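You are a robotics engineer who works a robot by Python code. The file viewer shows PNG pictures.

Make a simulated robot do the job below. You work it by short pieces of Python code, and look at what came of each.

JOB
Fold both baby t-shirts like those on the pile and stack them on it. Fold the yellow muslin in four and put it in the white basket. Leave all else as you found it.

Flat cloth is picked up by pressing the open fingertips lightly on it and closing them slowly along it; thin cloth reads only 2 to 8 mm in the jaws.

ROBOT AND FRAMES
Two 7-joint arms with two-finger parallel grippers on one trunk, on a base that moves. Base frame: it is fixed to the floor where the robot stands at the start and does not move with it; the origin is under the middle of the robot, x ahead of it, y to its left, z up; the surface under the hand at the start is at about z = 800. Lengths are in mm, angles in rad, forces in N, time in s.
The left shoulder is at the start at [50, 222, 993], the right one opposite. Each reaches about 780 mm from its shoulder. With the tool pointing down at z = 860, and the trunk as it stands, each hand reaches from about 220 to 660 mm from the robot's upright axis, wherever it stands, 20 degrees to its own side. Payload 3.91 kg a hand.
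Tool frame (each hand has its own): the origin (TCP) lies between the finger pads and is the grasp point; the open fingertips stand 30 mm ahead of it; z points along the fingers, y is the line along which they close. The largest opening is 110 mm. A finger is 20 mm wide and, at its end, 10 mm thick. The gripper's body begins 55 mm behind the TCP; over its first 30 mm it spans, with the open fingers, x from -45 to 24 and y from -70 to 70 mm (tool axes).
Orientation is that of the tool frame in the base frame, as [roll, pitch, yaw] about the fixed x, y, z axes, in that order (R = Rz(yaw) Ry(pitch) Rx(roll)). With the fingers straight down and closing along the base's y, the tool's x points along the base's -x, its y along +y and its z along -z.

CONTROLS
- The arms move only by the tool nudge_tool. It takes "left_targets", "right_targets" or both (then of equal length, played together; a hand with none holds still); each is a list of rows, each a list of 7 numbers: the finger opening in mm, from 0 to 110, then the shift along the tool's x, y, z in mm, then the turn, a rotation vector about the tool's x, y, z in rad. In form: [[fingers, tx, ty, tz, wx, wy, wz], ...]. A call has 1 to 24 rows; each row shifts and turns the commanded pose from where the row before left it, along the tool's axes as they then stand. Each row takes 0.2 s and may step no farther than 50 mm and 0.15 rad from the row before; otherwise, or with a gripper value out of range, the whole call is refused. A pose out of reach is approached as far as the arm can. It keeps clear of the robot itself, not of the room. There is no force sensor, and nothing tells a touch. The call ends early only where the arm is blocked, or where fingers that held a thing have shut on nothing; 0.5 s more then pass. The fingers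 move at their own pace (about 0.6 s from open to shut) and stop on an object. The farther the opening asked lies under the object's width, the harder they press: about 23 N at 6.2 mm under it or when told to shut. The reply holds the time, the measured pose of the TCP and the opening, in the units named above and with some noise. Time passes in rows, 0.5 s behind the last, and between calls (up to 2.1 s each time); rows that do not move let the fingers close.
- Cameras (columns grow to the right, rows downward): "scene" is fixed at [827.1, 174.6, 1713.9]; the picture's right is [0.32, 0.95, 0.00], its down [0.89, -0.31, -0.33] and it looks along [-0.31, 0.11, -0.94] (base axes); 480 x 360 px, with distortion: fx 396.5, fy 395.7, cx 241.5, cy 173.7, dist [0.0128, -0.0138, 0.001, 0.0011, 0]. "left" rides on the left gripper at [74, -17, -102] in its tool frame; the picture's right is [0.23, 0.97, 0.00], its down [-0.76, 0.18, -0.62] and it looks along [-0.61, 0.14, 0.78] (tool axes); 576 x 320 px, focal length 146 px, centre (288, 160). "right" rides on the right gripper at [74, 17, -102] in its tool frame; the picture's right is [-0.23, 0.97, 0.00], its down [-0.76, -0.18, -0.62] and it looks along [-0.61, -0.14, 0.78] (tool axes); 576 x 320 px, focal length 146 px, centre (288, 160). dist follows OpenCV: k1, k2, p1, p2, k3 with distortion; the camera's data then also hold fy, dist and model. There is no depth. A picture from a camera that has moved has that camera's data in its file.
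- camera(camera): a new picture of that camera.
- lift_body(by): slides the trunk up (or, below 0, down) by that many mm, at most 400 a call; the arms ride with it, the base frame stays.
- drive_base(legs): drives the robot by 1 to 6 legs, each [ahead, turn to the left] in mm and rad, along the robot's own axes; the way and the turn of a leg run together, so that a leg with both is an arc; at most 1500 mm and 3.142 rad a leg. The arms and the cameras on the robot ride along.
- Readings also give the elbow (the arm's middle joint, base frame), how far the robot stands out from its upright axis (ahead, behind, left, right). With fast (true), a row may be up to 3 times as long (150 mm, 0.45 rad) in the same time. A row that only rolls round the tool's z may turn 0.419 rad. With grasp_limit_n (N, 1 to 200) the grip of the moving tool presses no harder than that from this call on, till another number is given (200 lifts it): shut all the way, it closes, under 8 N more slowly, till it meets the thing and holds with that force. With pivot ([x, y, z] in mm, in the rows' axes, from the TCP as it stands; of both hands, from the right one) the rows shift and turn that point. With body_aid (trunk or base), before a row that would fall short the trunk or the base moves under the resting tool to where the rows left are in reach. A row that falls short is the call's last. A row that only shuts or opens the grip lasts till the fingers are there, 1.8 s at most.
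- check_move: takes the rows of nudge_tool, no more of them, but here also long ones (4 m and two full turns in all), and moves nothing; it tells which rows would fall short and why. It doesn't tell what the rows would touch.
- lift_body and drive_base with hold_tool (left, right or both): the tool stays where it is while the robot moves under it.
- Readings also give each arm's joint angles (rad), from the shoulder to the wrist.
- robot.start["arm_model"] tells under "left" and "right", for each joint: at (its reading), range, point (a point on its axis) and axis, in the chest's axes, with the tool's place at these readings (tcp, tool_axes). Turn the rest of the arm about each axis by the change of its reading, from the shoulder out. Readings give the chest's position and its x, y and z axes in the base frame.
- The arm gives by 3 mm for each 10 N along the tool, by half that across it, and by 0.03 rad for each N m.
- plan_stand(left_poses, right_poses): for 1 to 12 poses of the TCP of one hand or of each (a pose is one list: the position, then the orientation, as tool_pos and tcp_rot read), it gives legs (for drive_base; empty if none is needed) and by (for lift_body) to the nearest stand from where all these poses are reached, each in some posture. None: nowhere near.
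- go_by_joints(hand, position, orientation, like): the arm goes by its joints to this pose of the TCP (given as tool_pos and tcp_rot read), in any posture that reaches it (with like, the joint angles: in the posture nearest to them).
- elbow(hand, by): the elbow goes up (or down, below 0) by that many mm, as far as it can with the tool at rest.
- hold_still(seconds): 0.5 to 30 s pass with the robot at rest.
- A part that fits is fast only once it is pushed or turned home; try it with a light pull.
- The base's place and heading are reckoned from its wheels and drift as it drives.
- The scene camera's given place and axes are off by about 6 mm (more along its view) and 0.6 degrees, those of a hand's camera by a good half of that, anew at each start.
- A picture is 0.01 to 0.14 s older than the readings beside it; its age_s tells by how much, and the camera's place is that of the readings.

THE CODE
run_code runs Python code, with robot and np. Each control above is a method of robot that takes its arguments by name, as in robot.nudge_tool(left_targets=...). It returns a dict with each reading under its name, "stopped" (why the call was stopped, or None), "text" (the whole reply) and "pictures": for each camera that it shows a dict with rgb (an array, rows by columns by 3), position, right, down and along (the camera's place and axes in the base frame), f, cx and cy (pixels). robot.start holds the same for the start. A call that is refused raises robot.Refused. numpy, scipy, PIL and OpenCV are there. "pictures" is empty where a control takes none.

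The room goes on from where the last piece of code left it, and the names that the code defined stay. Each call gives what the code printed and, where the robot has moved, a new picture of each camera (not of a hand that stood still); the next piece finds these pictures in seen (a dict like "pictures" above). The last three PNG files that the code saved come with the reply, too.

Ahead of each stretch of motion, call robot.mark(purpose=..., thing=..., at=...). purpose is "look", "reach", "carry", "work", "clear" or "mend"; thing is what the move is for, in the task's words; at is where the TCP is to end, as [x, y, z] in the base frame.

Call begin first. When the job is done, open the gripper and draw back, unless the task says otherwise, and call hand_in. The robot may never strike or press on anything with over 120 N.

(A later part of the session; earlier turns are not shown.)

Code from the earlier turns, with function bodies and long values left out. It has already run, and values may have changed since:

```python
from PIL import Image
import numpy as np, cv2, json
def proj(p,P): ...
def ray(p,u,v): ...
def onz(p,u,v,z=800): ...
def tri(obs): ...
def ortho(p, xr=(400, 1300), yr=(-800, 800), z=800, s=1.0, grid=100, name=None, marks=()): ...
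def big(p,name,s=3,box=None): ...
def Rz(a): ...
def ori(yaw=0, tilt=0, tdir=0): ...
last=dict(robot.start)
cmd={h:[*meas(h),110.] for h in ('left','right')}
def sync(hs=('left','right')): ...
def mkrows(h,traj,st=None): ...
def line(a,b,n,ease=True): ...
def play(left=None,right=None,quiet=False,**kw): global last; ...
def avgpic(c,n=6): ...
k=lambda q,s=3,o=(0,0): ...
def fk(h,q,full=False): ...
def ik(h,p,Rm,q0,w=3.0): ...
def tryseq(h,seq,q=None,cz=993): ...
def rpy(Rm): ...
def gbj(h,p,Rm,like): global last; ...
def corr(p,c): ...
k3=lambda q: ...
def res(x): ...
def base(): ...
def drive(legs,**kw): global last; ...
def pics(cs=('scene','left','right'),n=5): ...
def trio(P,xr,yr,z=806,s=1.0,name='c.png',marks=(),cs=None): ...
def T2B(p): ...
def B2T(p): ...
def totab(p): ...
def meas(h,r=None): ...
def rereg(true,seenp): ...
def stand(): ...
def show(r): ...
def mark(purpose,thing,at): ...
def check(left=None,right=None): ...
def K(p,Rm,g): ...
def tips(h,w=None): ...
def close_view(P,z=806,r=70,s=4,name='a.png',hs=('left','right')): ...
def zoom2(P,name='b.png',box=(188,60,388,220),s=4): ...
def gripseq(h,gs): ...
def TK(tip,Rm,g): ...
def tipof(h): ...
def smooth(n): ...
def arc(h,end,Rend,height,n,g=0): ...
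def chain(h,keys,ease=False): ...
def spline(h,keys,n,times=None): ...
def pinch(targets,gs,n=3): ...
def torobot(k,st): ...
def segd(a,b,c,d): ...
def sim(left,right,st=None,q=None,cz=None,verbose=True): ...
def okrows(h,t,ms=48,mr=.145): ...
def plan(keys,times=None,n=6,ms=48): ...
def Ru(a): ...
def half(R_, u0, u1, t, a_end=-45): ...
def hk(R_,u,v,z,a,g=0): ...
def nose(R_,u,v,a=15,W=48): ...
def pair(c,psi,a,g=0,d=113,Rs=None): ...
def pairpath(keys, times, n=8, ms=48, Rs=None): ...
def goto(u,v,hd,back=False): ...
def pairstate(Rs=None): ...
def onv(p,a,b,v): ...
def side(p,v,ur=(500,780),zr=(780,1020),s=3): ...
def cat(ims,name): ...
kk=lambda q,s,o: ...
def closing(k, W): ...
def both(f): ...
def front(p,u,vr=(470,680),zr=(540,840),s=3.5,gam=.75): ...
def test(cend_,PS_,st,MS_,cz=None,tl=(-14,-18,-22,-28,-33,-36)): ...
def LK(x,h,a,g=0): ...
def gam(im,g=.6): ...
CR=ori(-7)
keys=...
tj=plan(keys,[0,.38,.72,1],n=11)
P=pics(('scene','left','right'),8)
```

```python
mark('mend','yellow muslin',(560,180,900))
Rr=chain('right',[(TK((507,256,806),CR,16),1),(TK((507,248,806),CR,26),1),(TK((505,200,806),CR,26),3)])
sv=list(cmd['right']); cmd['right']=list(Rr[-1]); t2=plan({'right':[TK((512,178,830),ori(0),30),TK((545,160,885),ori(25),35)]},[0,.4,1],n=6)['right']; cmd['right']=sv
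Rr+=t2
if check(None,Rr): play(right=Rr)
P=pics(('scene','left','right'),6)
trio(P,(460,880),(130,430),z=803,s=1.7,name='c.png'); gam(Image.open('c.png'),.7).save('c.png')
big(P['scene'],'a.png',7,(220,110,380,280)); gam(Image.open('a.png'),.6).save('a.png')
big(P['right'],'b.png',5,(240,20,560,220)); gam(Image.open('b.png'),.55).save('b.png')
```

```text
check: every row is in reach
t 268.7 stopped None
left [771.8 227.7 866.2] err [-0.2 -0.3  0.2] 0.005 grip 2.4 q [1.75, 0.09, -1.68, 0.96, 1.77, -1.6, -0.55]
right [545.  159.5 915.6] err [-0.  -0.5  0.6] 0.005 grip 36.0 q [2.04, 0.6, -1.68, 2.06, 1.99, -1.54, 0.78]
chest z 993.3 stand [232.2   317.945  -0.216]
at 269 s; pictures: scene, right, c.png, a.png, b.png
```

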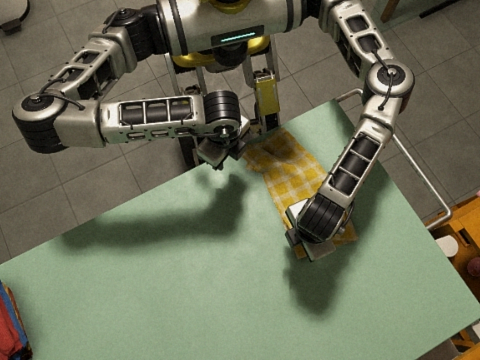

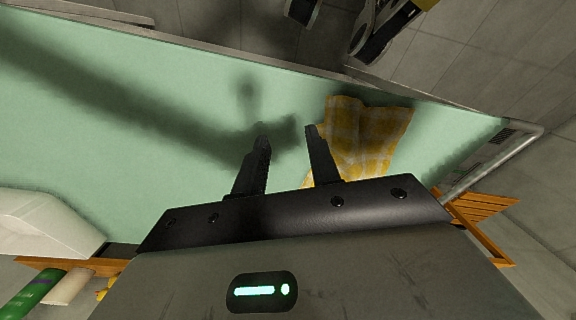

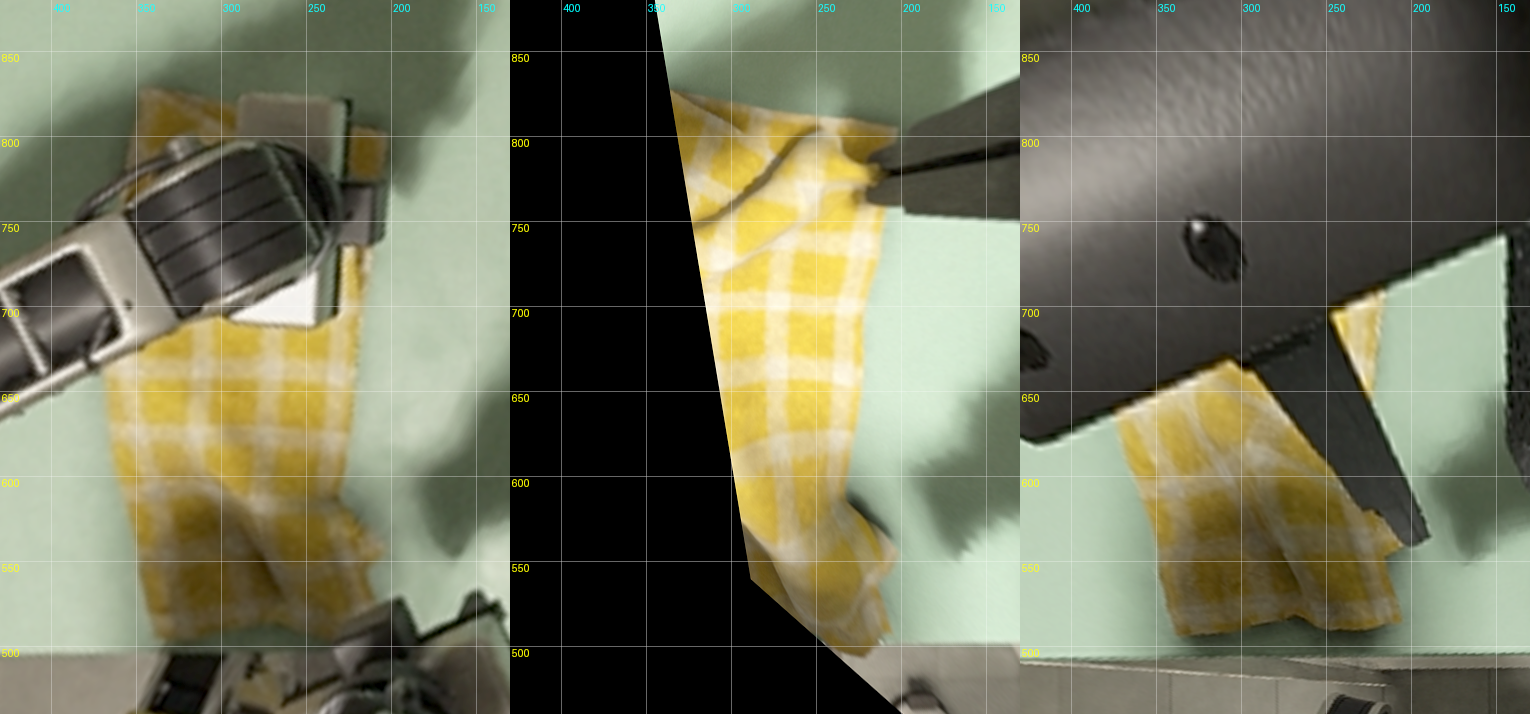

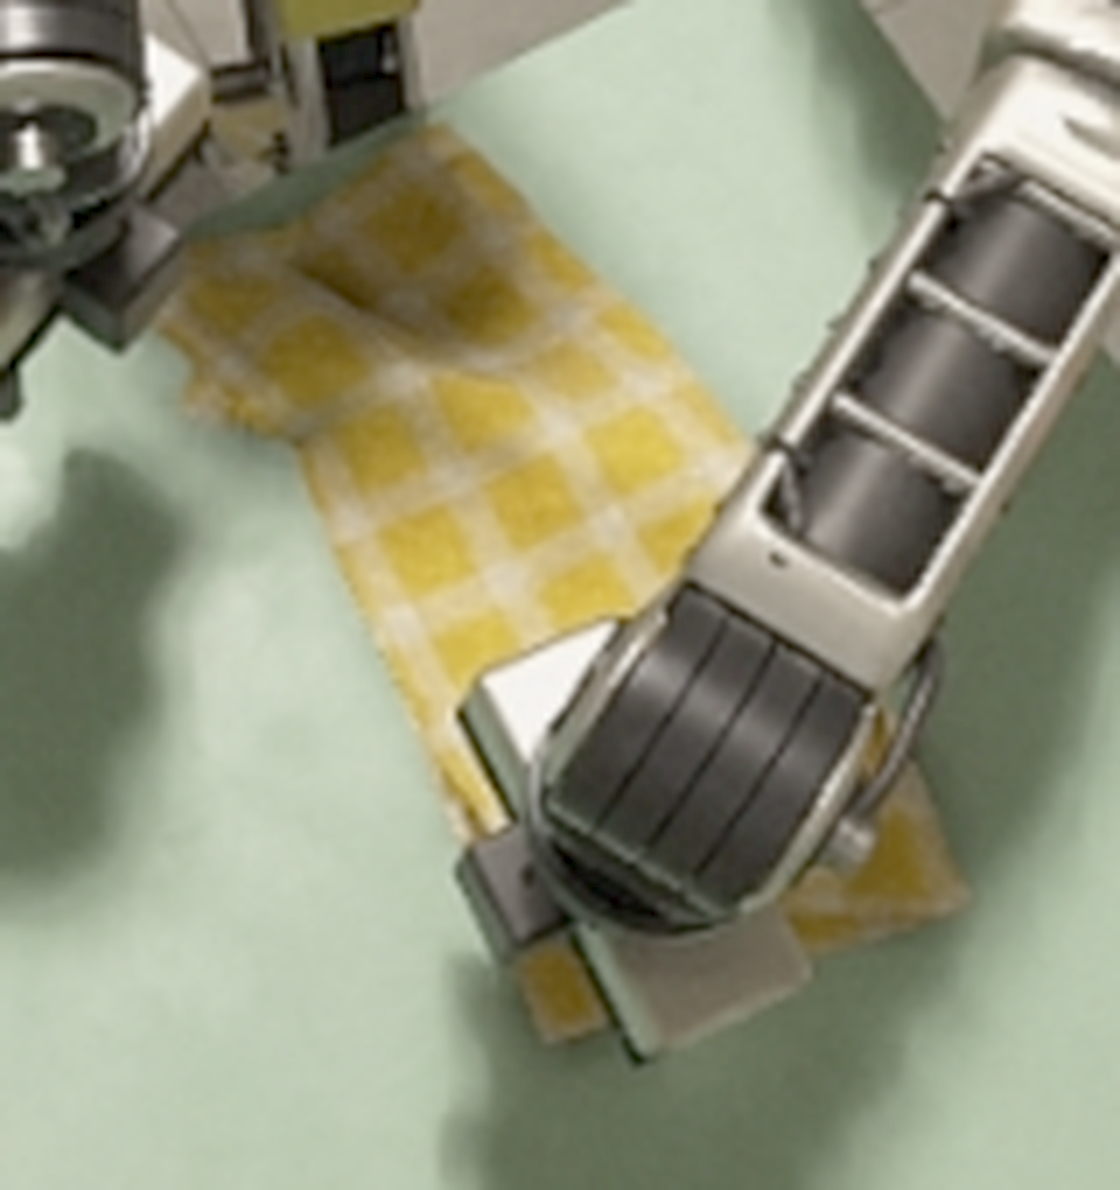

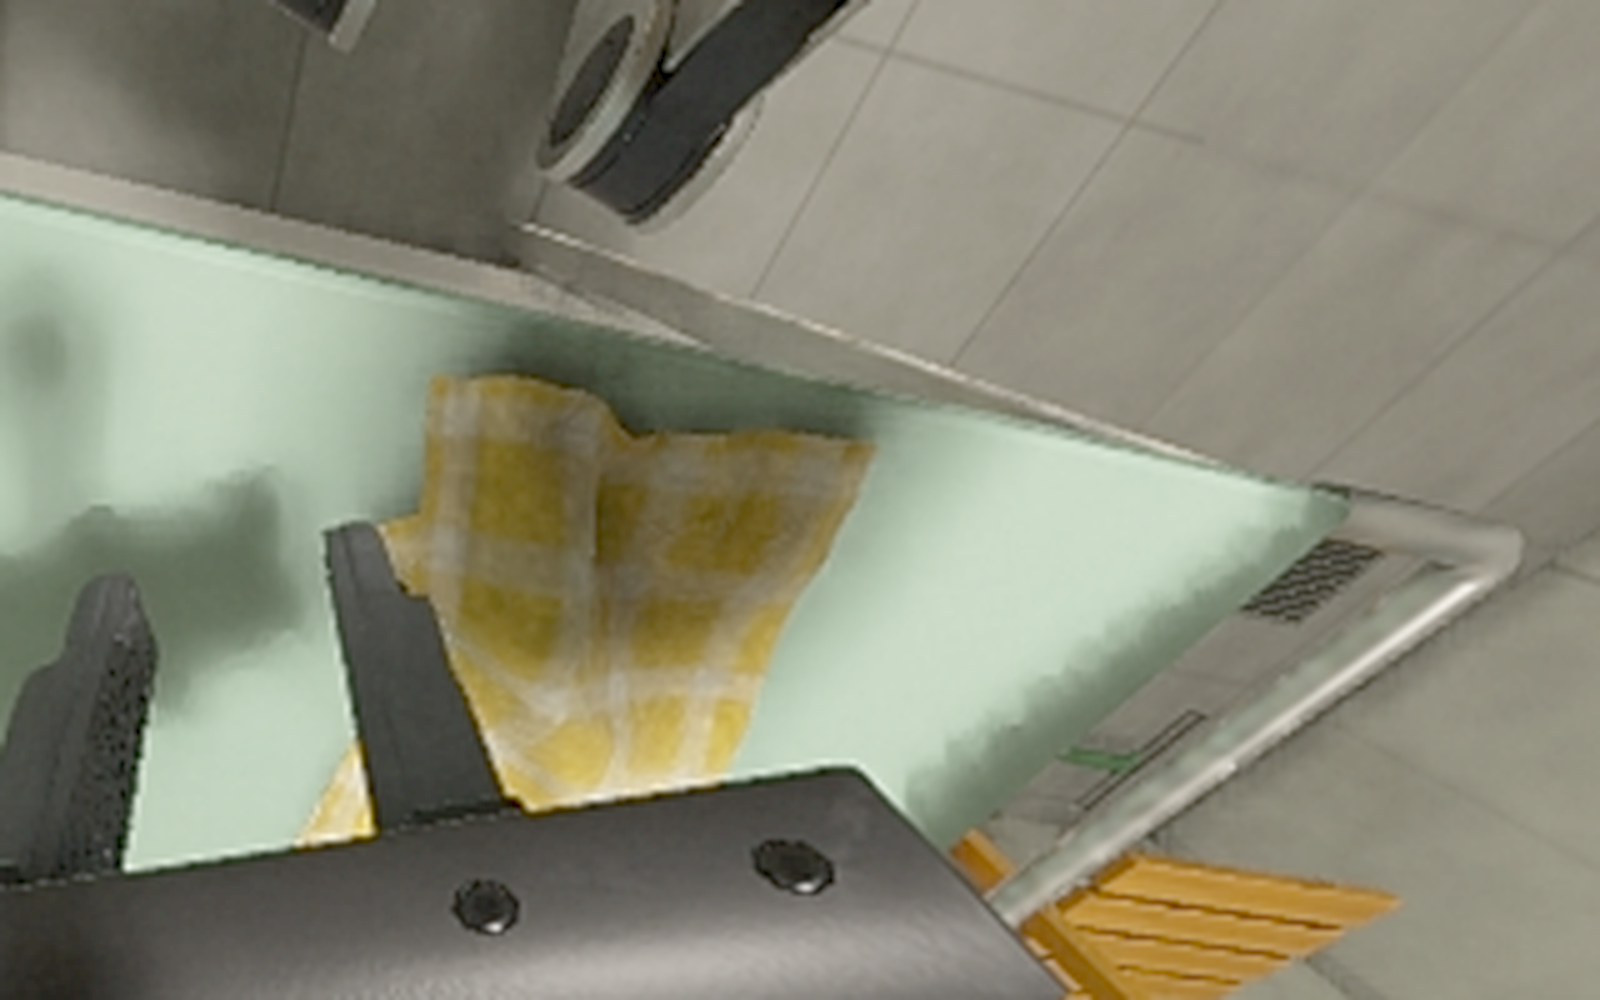

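```python
CR=ori(10)
mark('mend','yellow muslin',(514,221,830))
tj=plan({'right':[TK((517,213,835),ori(13),30),TK((514,221,800.5),CR,30)]},[0,.6,1],n=7)
if check(None,tj['right']): play(**tj)
P=pics(('scene','right'),6)
b=gam(ortho(P['right'],xr=(470,600),yr=(170,300),z=803,s=6,grid=10,marks=tips('right')),.55)
a=gam(ortho(P['scene'],xr=(470,600),yr=(170,300),z=803,s=6,grid=10,marks=tips('right')),.55)
cat([a,b],'a.png')
```

```text
check: every row is in reach
t 270.5 stopped None
left [771.7 227.7 866.3] err [-0.3 -0.3  0.3] 0.005 grip 2.4 q [1.75, 0.09, -1.68, 0.96, 1.77, -1.6, -0.55]
right [514.1 220.8 831.4] err [ 0.1 -0.2  0.9] 0.0 grip 30.4 q [1.95, 0.38, -1.82, 2.17, 1.82, -1.3, 1.32]
chest z 993.0 stand [232.2   317.945  -0.216]
at 270 s; pictures: scene, right, a.png
```

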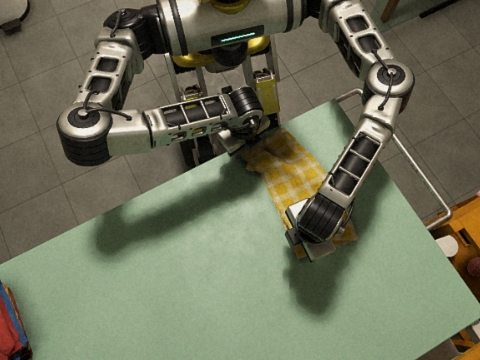

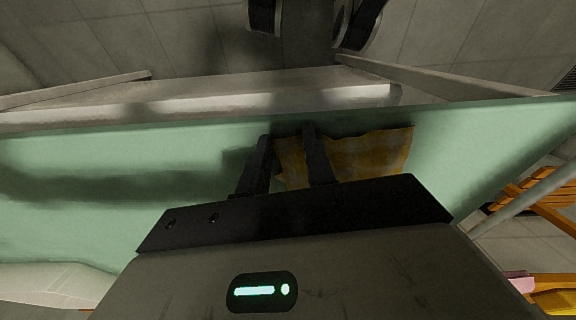

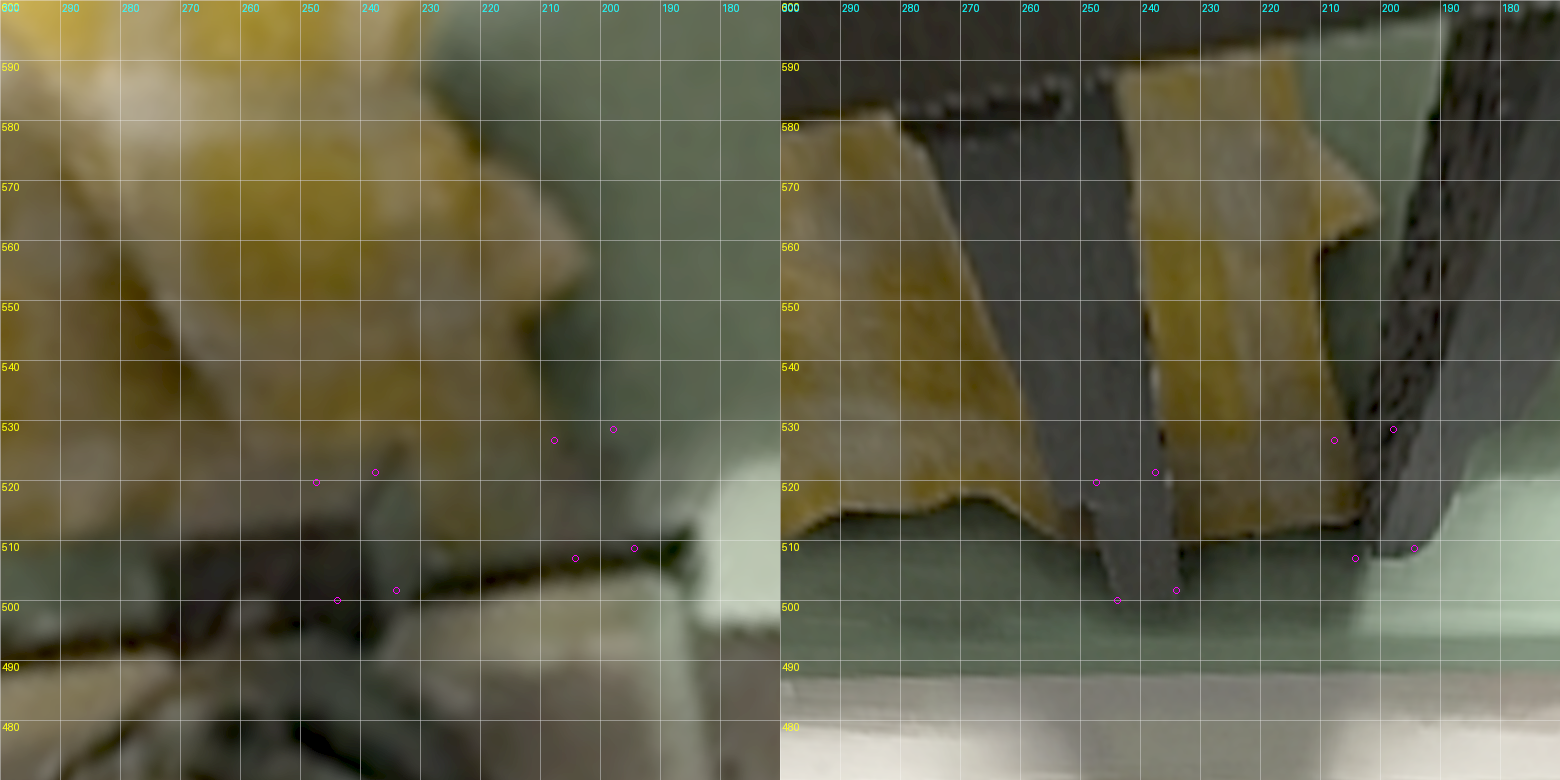

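```python
Rr=[TK((514,221,800.5),CR,w) for w in (22,14,0)]
play(right=Rr)
tj=plan({'left':[TK((776,240,866),ori(-92),0)],'right':[TK((516,232,856),ori(8),0)]},[0,1],n=4)
play(**tj)
P=pics(('scene','left','right'),6)
trio(P,(460,880),(130,430),z=803,s=1.7,name='c.png'); gam(Image.open('c.png'),.7).save('c.png')
big(P['scene'],'a.png',7,(220,100,380,280)); gam(Image.open('a.png'),.6).save('a.png')
big(P['right'],'b.png',6,(220,70,420,200)); gam(Image.open('b.png'),.55).save('b.png')
```

```text
t 272.0 stopped None
left [771.8 227.8 866.2] err [-0.2 -0.2  0.2] 0.005 grip 2.4 q [1.75, 0.09, -1.68, 0.96, 1.77, -1.6, -0.55]
right [513.4 220.9 831.3] err [-0.6 -0.1  0.8] 0.005 grip 1.4 q [1.95, 0.39, -1.82, 2.18, 1.81, -1.3, 1.33]
chest z 992.9 stand [232.2   317.945  -0.216]
t 273.2 stopped None
left [776.1 239.7 896.5] err [ 0.1 -0.3  0.5] 0.006 grip 2.4 q [1.8, 0.11, -1.65, 0.95, 1.79, -1.66, -0.56]
right [516.  231.7 886.4] err [ 0.  -0.3  0.4] 0.006 grip 1.4 q [2.05, 0.37, -1.71, 2.11, 1.98, -1.39, 1.31]
chest z 992.9 stand [232.2   317.945  -0.216]
at 273 s; pictures: scene, right, left, c.png, a.png, b.png
```

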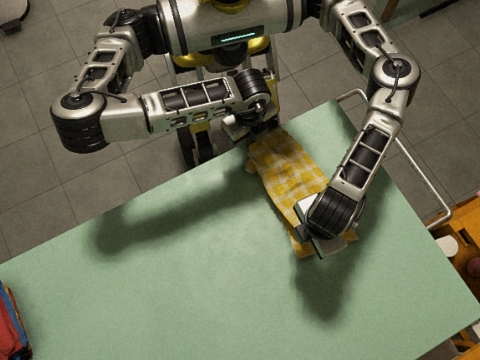

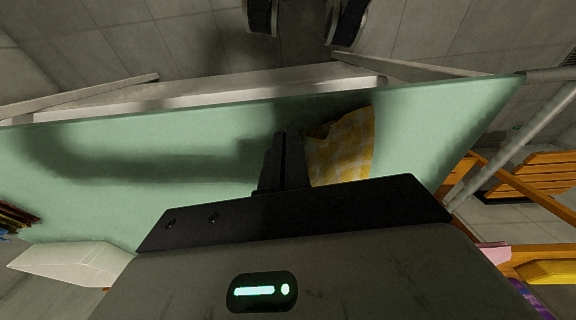

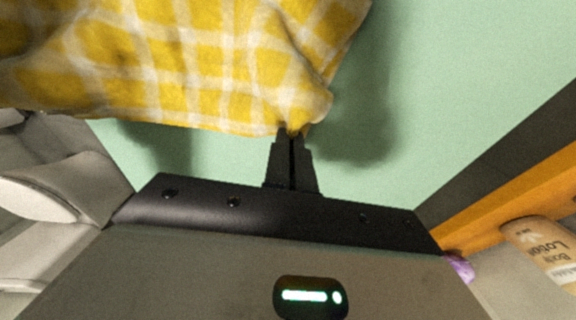

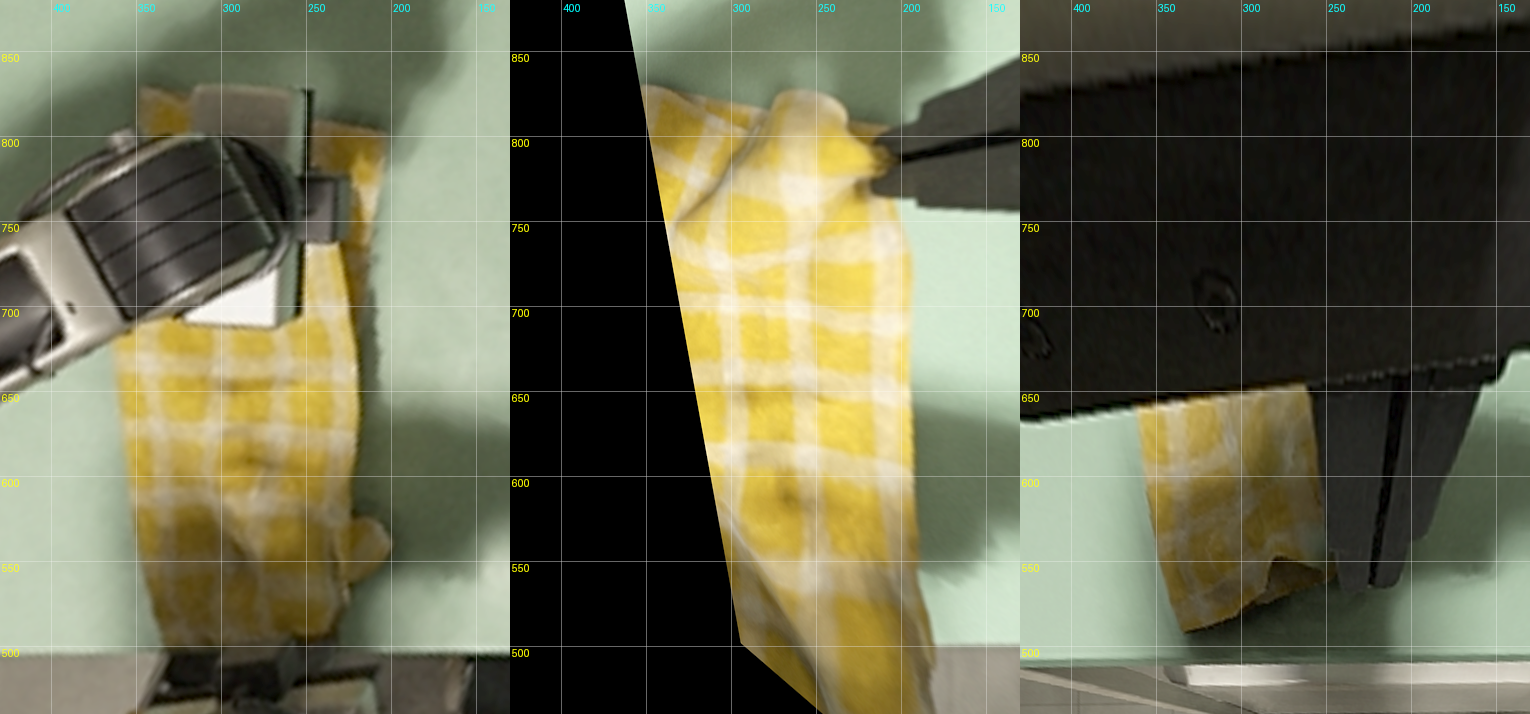

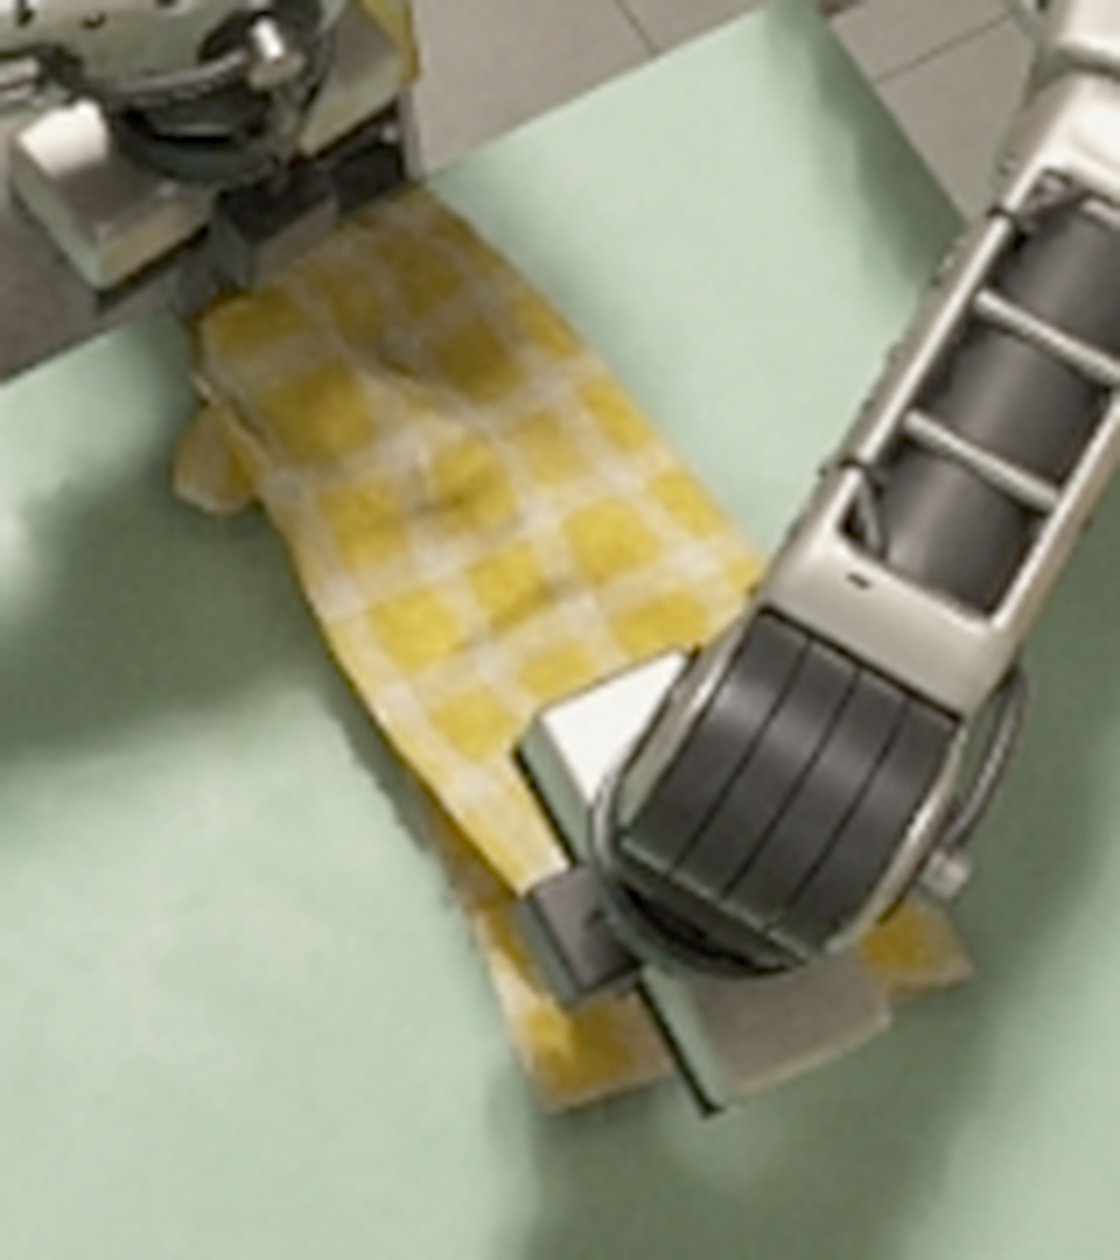

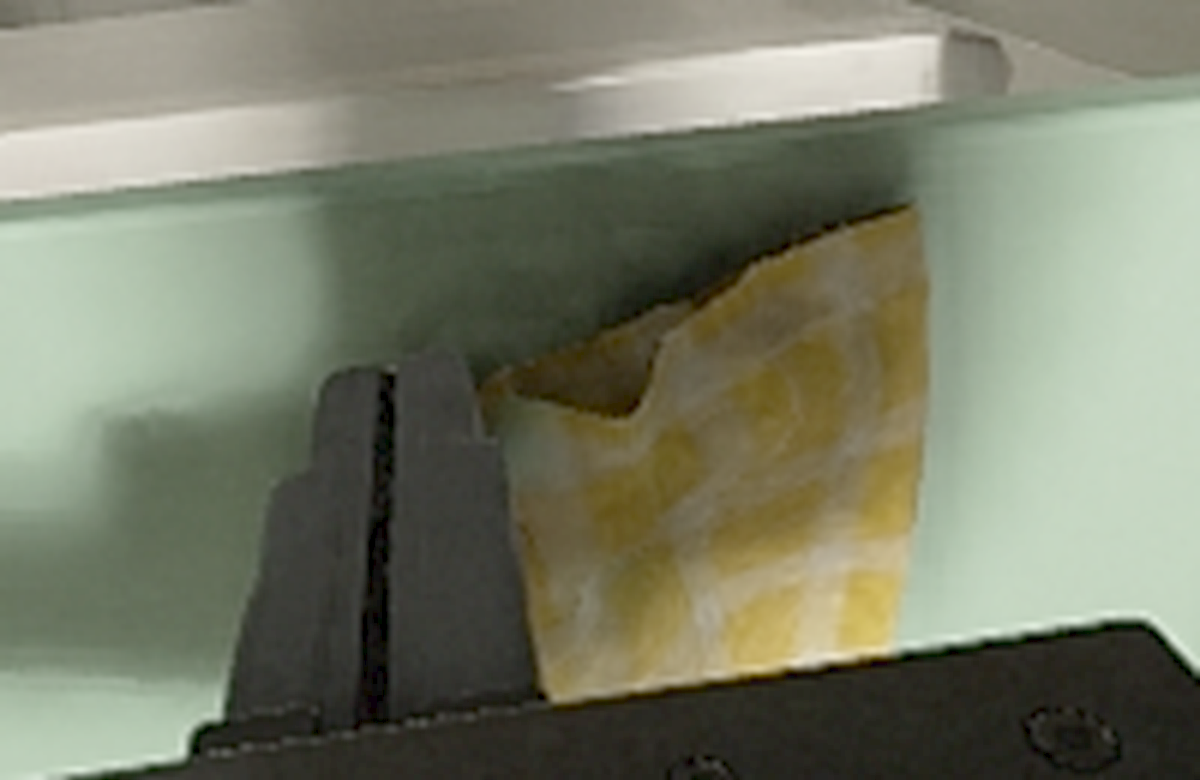

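```python
PS=-12.4; D=274; FS=(ori(-90),ori(0))
e1=np.array([np.cos(np.radians(PS)),np.sin(np.radians(PS)),0]); e2=np.array([-e1[1],e1[0],0])
c0=np.r_[stand()[:2],0]+e1*438
def FK(x,h,a=0,g=0,d=None): return pair(c0+e2*x+[0,0,801+h],PS,a,g,d or D,FS)
ks=[FK(55,130),FK(60,165)]
q=sim([k['left'] for k in ks],[k['right'] for k in ks])
for cz in (1152,):
    ks=[FK(60,325),FK(-35,322,-5),FK(10,275,-5),FK(100,205,5),FK(180,150,14),FK(100,125,6),FK(30,70),FK(-5,8)]
    sim([k['left'] for k in ks],[k['right'] for k in ks],q=q,cz=cz)
print([ (np.round(k['left'][0]).tolist(),np.round(k['right'][0]).tolist()) for k in ks])
print(last['trunk travel left (down, up)'] if 'trunk travel left (down, up)' in last else [k for k in last])
```

```text
0  l e0.1/0.000 q[1.89, -0.02, -1.68, 0.57, 1.84, -1.78, -0.97] r e0.0/0.000 q[2.19, 0.1, -1.63, 1.75, 2.18, -1.48, 1.6] d 138
1  l e0.1/0.000 q[1.96, -0.09, -1.75, 0.39, 1.92, -1.85, -1.07] r e0.0/0.000 q[2.23, 0.09, -1.58, 1.66, 2.23, -1.56, 1.57] d 113
0  l e0.0/0.000 q[1.97, -0.1, -1.82, 0.38, 1.99, -1.84, -1.08] r e0.0/0.000 q[2.24, 0.09, -1.58, 1.66, 2.23, -1.56, 1.57] d 111
1  l e14.6/0.030 q[1.94, -0.33, -1.79, 0.15, 2.03, -1.79, -1.05] r e0.0/0.000 q[2.25, 0.34, -1.61, 1.89, 2.24, -1.65, 1.53] d 120
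2  l e0.1/0.000 q[1.9, -0.1, -1.8, 0.5, 2.03, -1.68, -0.97] r e0.0/0.000 q[2.18, 0.19, -1.66, 1.86, 2.16, -1.53, 1.6] d 140
3  l e0.0/0.000 q[1.86, 0.14, -1.92, 0.86, 1.92, -1.58, -0.9] r e0.0/0.000 q[2.04, -0.0, -1.73, 1.78, 2.0, -1.25, 1.7] d 155
4  l e0.0/0.000 q[1.81, 0.26, -2.04, 0.99, 1.8, -1.52, -0.91] r e0.0/0.000 q[1.88, -0.17, -1.78, 1.63, 1.83, -1.06, 1.75] d 148
5  l e0.0/0.000 q[1.73, 0.14, -1.97, 0.9, 1.86, -1.45, -0.86] r e0.0/0.000 q[1.91, -0.04, -1.87, 1.82, 1.82, -1.1, 1.77] d 165
6  l e0.0/0.000 q[1.59, -0.02, -1.95, 0.72, 1.87, -1.34, -0.87] r e0.0/0.000 q[1.87, 0.05, -2.03, 1.95, 1.7, -1.06, 1.8] d 168
7  l e0.4/0.001 q[1.4, -0.26, -1.94, 0.32, 1.83, -1.31, -1.0] r e0.0/0.000 q[1.76, 0.1, -2.19, 1.98, 1.51, -0.95, 1.84] d 142
[([807.0, 253.0, 1156.0], [539.0, 312.0, 1156.0]), ([787.0, 163.0, 1153.0], [519.0, 222.0, 1153.0]), ([796.0, 207.0, 1106.0], [529.0, 266.0, 1106.0]), ([815.0, 290.0, 1036.0], [547.0, 348.0, 1036.0]), ([831.0, 363.0, 980.0], [563.0, 422.0, 980.0]), ([815.0, 289.0, 956.0], [547.0, 348.0, 956.0]), ([800.0, 224.0, 901.0], [533.0, 283.0, 901.0]), ([793.0, 190.0, 839.0], [525.0, 248.0, 839.0])]
[-234.0, 248.0]
at 273 s; pictures: none, as the robot has not moved
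```

```python
FS=(ori(-90,14,0),ori(0,-3,0)); c0=np.r_[stand()[:2],0]+e1*436
ks=[FK(40,120),FK(45,175)]
q=sim([k['left'] for k in ks],[k['right'] for k in ks])
for cz in (1142,):
    ks=[FK(45,325),FK(-35,322,-5),FK(10,275,-5),FK(100,205,5),FK(180,150,14),FK(100,125,6),FK(30,70),FK(-5,8)]
    sim([k['left'] for k in ks],[k['right'] for k in ks],q=q,cz=cz)
```

```text
0  l e0.0/0.000 q[1.9, 0.17, -1.64, 1.08, 1.67, -1.56, -0.67] r e0.0/0.000 q[2.16, 0.15, -1.64, 1.79, 2.2, -1.48, 1.58] d 157
1  l e0.0/0.000 q[1.98, 0.13, -1.61, 0.95, 1.71, -1.66, -0.75] r e0.0/0.000 q[2.23, 0.13, -1.57, 1.66, 2.28, -1.6, 1.54] d 149
0  l e0.0/0.000 q[1.98, 0.13, -1.61, 0.95, 1.71, -1.66, -0.75] r e0.0/0.000 q[2.23, 0.13, -1.57, 1.66, 2.28, -1.6, 1.54] d 149
1  l e0.0/0.000 q[1.96, -0.08, -1.57, 0.73, 1.74, -1.61, -0.73] r e0.0/0.000 q[2.25, 0.34, -1.59, 1.83, 2.28, -1.69, 1.51] d 150
2  l e0.0/0.000 q[1.89, 0.13, -1.61, 1.03, 1.7, -1.52, -0.65] r e0.0/0.000 q[2.18, 0.19, -1.65, 1.81, 2.21, -1.57, 1.57] d 159
3  l e0.0/0.000 q[1.83, 0.32, -1.74, 1.26, 1.58, -1.49, -0.65] r e0.0/0.000 q[2.03, 0.0, -1.71, 1.74, 2.06, -1.29, 1.65] d 157
4  l e0.0/0.000 q[1.79, 0.45, -1.86, 1.37, 1.46, -1.46, -0.68] r e0.0/0.000 q[1.88, -0.16, -1.76, 1.6, 1.9, -1.08, 1.68] d 152
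5  l e0.0/0.000 q[1.71, 0.32, -1.8, 1.29, 1.49, -1.37, -0.59] r e0.0/0.000 q[1.91, -0.02, -1.85, 1.79, 1.89, -1.12, 1.7] d 161
6  l e0.0/0.000 q[1.58, 0.17, -1.8, 1.17, 1.46, -1.24, -0.53] r e0.0/0.000 q[1.87, 0.07, -2.01, 1.93, 1.79, -1.08, 1.73] d 166
7  l e0.0/0.000 q[1.46, 0.02, -1.84, 0.98, 1.41, -1.15, -0.53] r e0.0/0.000 q[1.77, 0.12, -2.16, 1.97, 1.61, -0.97, 1.76] d 165
at 273 s; pictures: none, as the robot has not moved
```

```python
k=FK(-25,172,-4)
mark('mend','yellow muslin',k['left'][0]+[0,0,155])
tj=plan({h:[k[h]] for h in k},[0,1],n=7)
if check(tj['left'],tj['right']):
    play(**tj,quiet=True)
    r=robot.lift_body(by=155); last=r; sync(); show(r)
P=pics(('scene','left','right'),5)
big(P['scene'],'a.png',5,(200,20,420,280)); gam(Image.open('a.png'),.7).save('a.png')
print(tipof('left'),tipof('right'))
```

```text
check: every row is in reach
t 277.5 stopped None
left [ 779.6  173.8 1156.4] err [0. 0. 0.] 0.0 grip 2.4 q [1.98, -0.07, -1.61, 0.75, 1.76, -1.61, -0.73]
right [ 520.8  230.7 1156.9] err [0. 0. 0.] 0.0 grip 1.4 q [2.27, 0.33, -1.62, 1.83, 2.31, -1.65, 1.5]
chest z 1147.4 stand [232.2   317.945  -0.216]
[ 786.21336691  170.40040805 1127.34185081] [ 518.64691707  229.13340839 1127.01711596]
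at 279 s; pictures: scene, right, left, a.png
```

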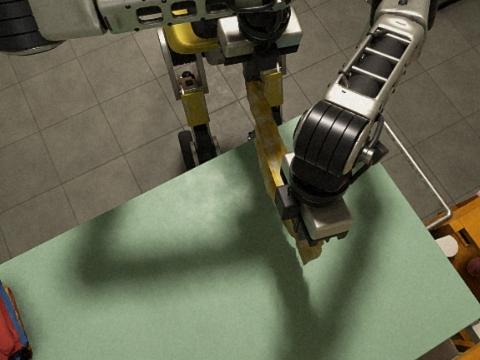

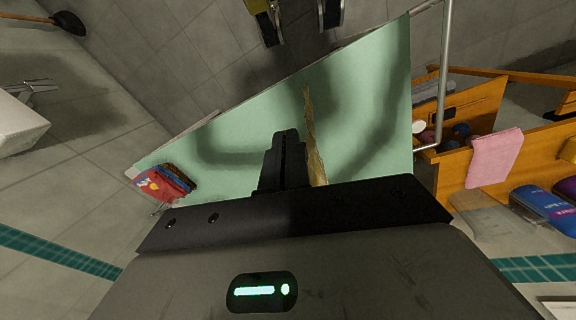

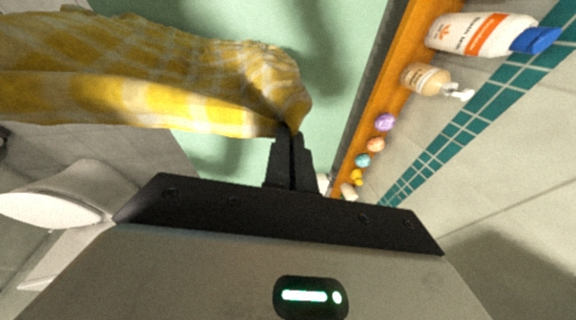

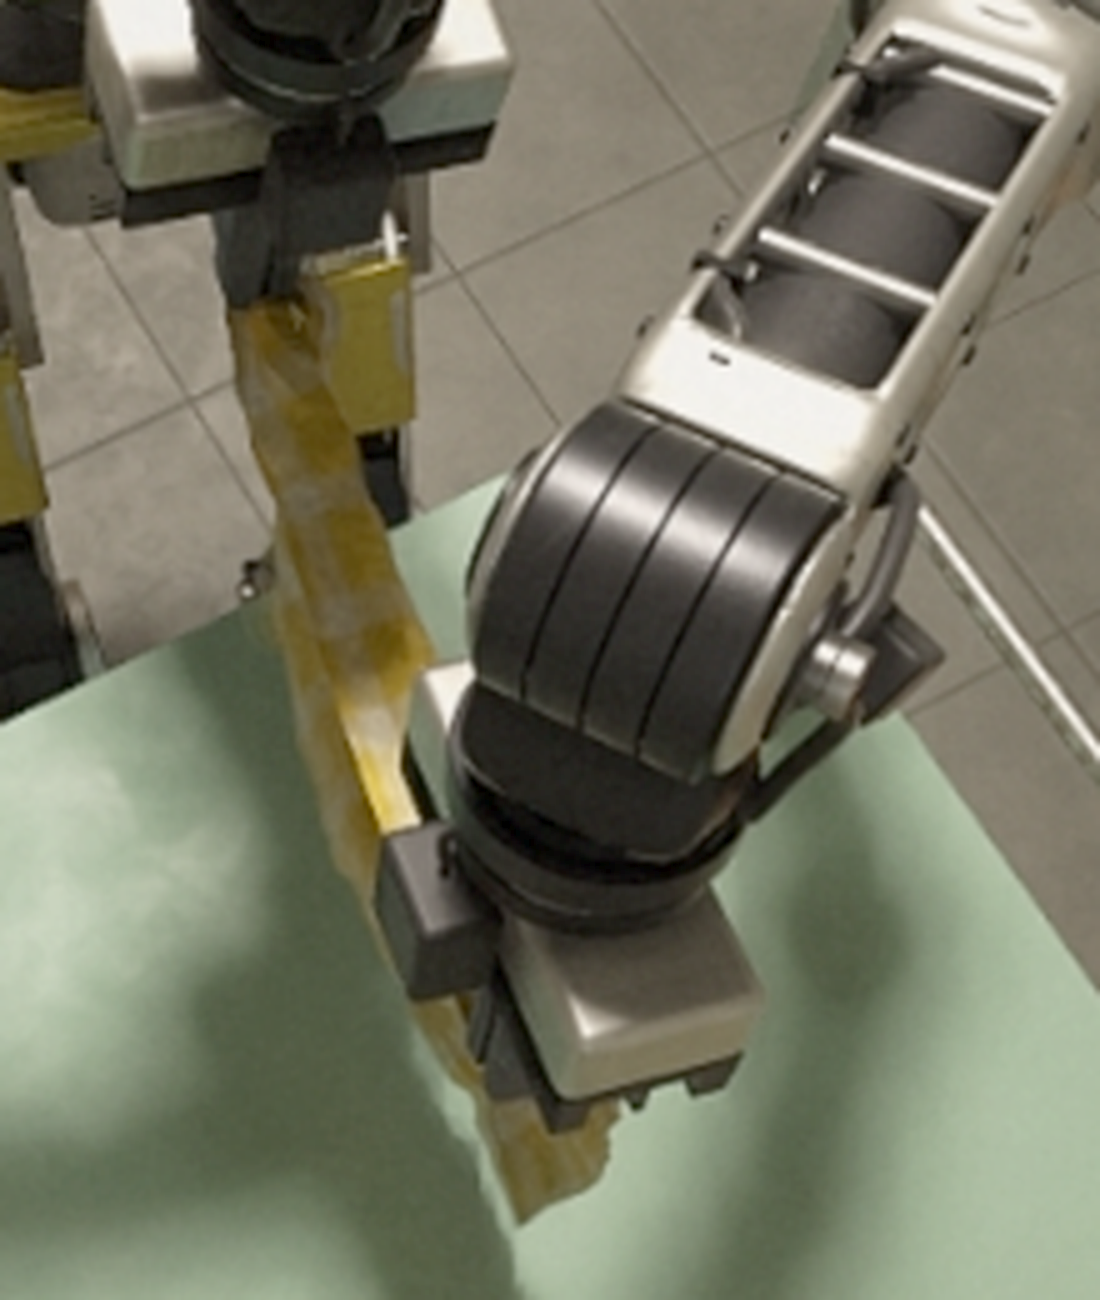

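```python
P=pics(('scene','left','right'),8)
print(tri([(P['scene'],254.5,138),(P['right'],304,84)]))
for z in (803,830,860): print(z,onz(P['scene'],304,264,z).round(0),onz(P['scene'],254.5,138,z).round(0),onz(P['right'],304,84,z).round(0))
big(P['left'],'b.png',4,(0,0,380,160)); gam(Image.open('b.png'),.7).save('b.png')
big(P['right'],'c.png',7,(260,60,380,200)); gam(Image.open('c.png'),.55).save('c.png')
```

```text
(array([519.1, 247.3, 858.2]), array([0.1, 0.1]))
803 [819. 209. 803.] [498. 261. 803.] [527. 244. 803.]
830 [820. 204. 830.] [508. 254. 830.] [523. 246. 830.]
860 [820. 198. 860.] [520. 247. 860.] [519. 247. 860.]
at 279 s; pictures: b.png, c.png
```

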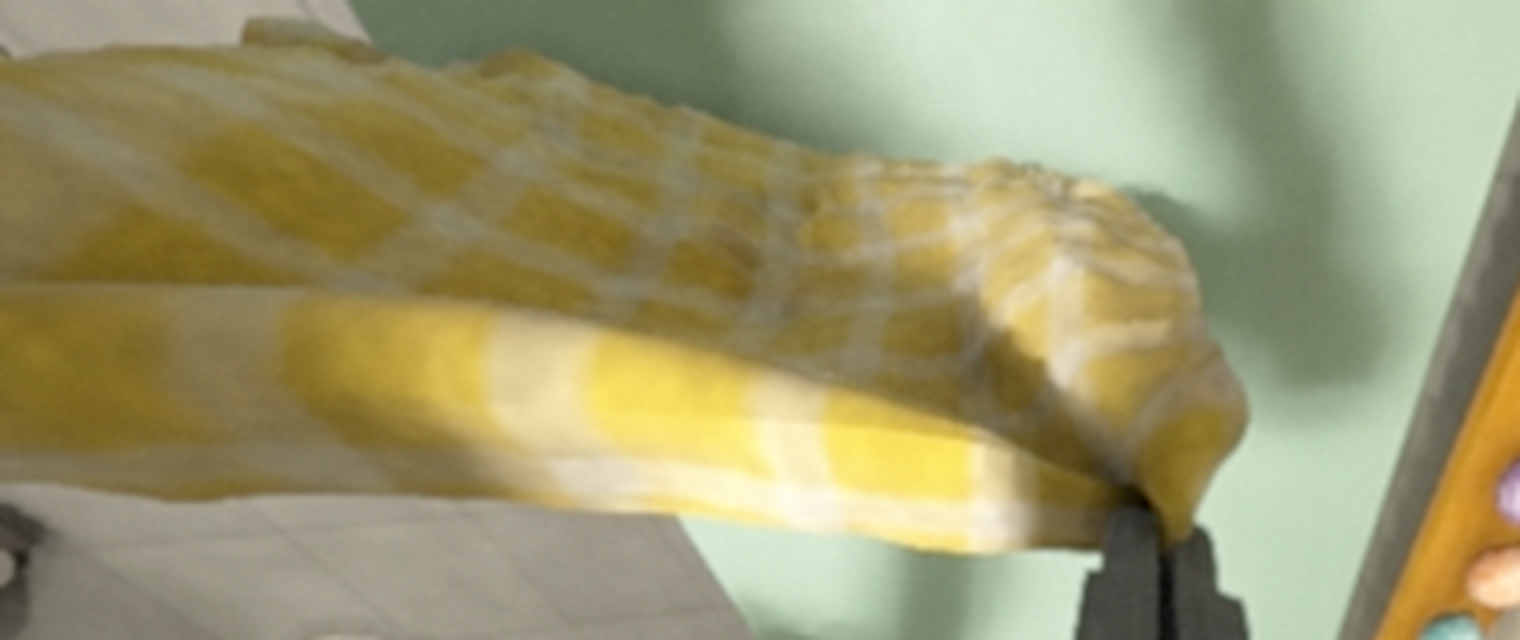

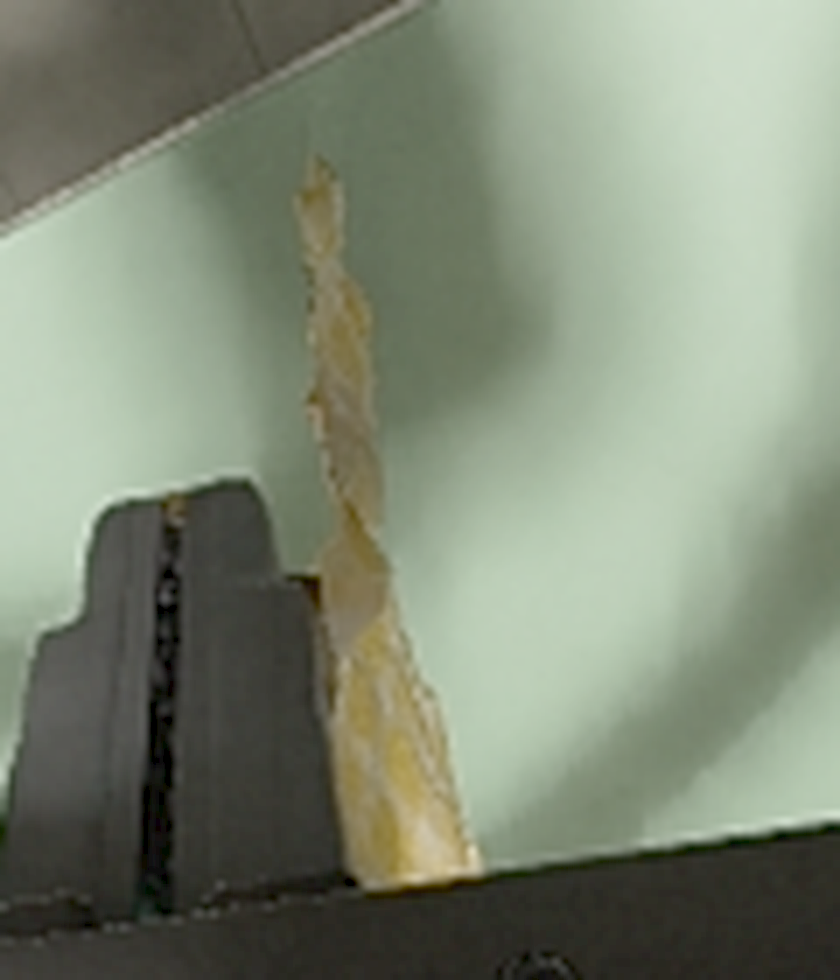

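```python
def FK2(x,h,a=0,g=0,dn=18,du=0):
    k=FK(x,h,a,g); p=k['right'][0]-[0,0,dn]; o=e1*du
    return {'left':(k['left'][0]+o,k['left'][1],k['left'][2]),'right':(p+o,k['right'][1],k['right'][2])}
ks=[FK2(5,296,-4,dn=16,du=5),FK2(62,265,-3,dn=20,du=8),FK2(140,215,4,dn=20,du=8),FK2(190,162,13,dn=18,du=8)]
mark('work','yellow muslin',ks[-1]['left'][0])
tj=plan({h:[k[h] for k in ks] for h in ('left','right')},[0,.17,.4,.73,1],n=13)
if check(tj['left'],tj['right']): play(**tj)
P=pics(('scene','left','right'),5)
trio(P,(480,900),(130,480),z=803,s=1.45,name='c.png'); gam(Image.open('c.png'),.7).save('c.png')
big(P['scene'],'a.png',5,(220,40,440,290)); gam(Image.open('a.png'),.7).save('a.png')
```

```text
check: every row is in reach
t 282.0 stopped None
left [832.7 373.5 990.9] err [ 0.8 -0.4 -0.5] 0.005 grip 2.4 q [1.8, 0.46, -1.87, 1.33, 1.49, -1.43, -0.73]
right [574.3 430.3 974.5] err [ 1.4 -0.4  0.3] 0.004 grip 1.4 q [1.9, -0.21, -1.82, 1.54, 1.95, -1.05, 1.64]
chest z 1147.6 stand [232.2   317.945  -0.216]
at 282 s; pictures: scene, right, left, c.png, a.png
```

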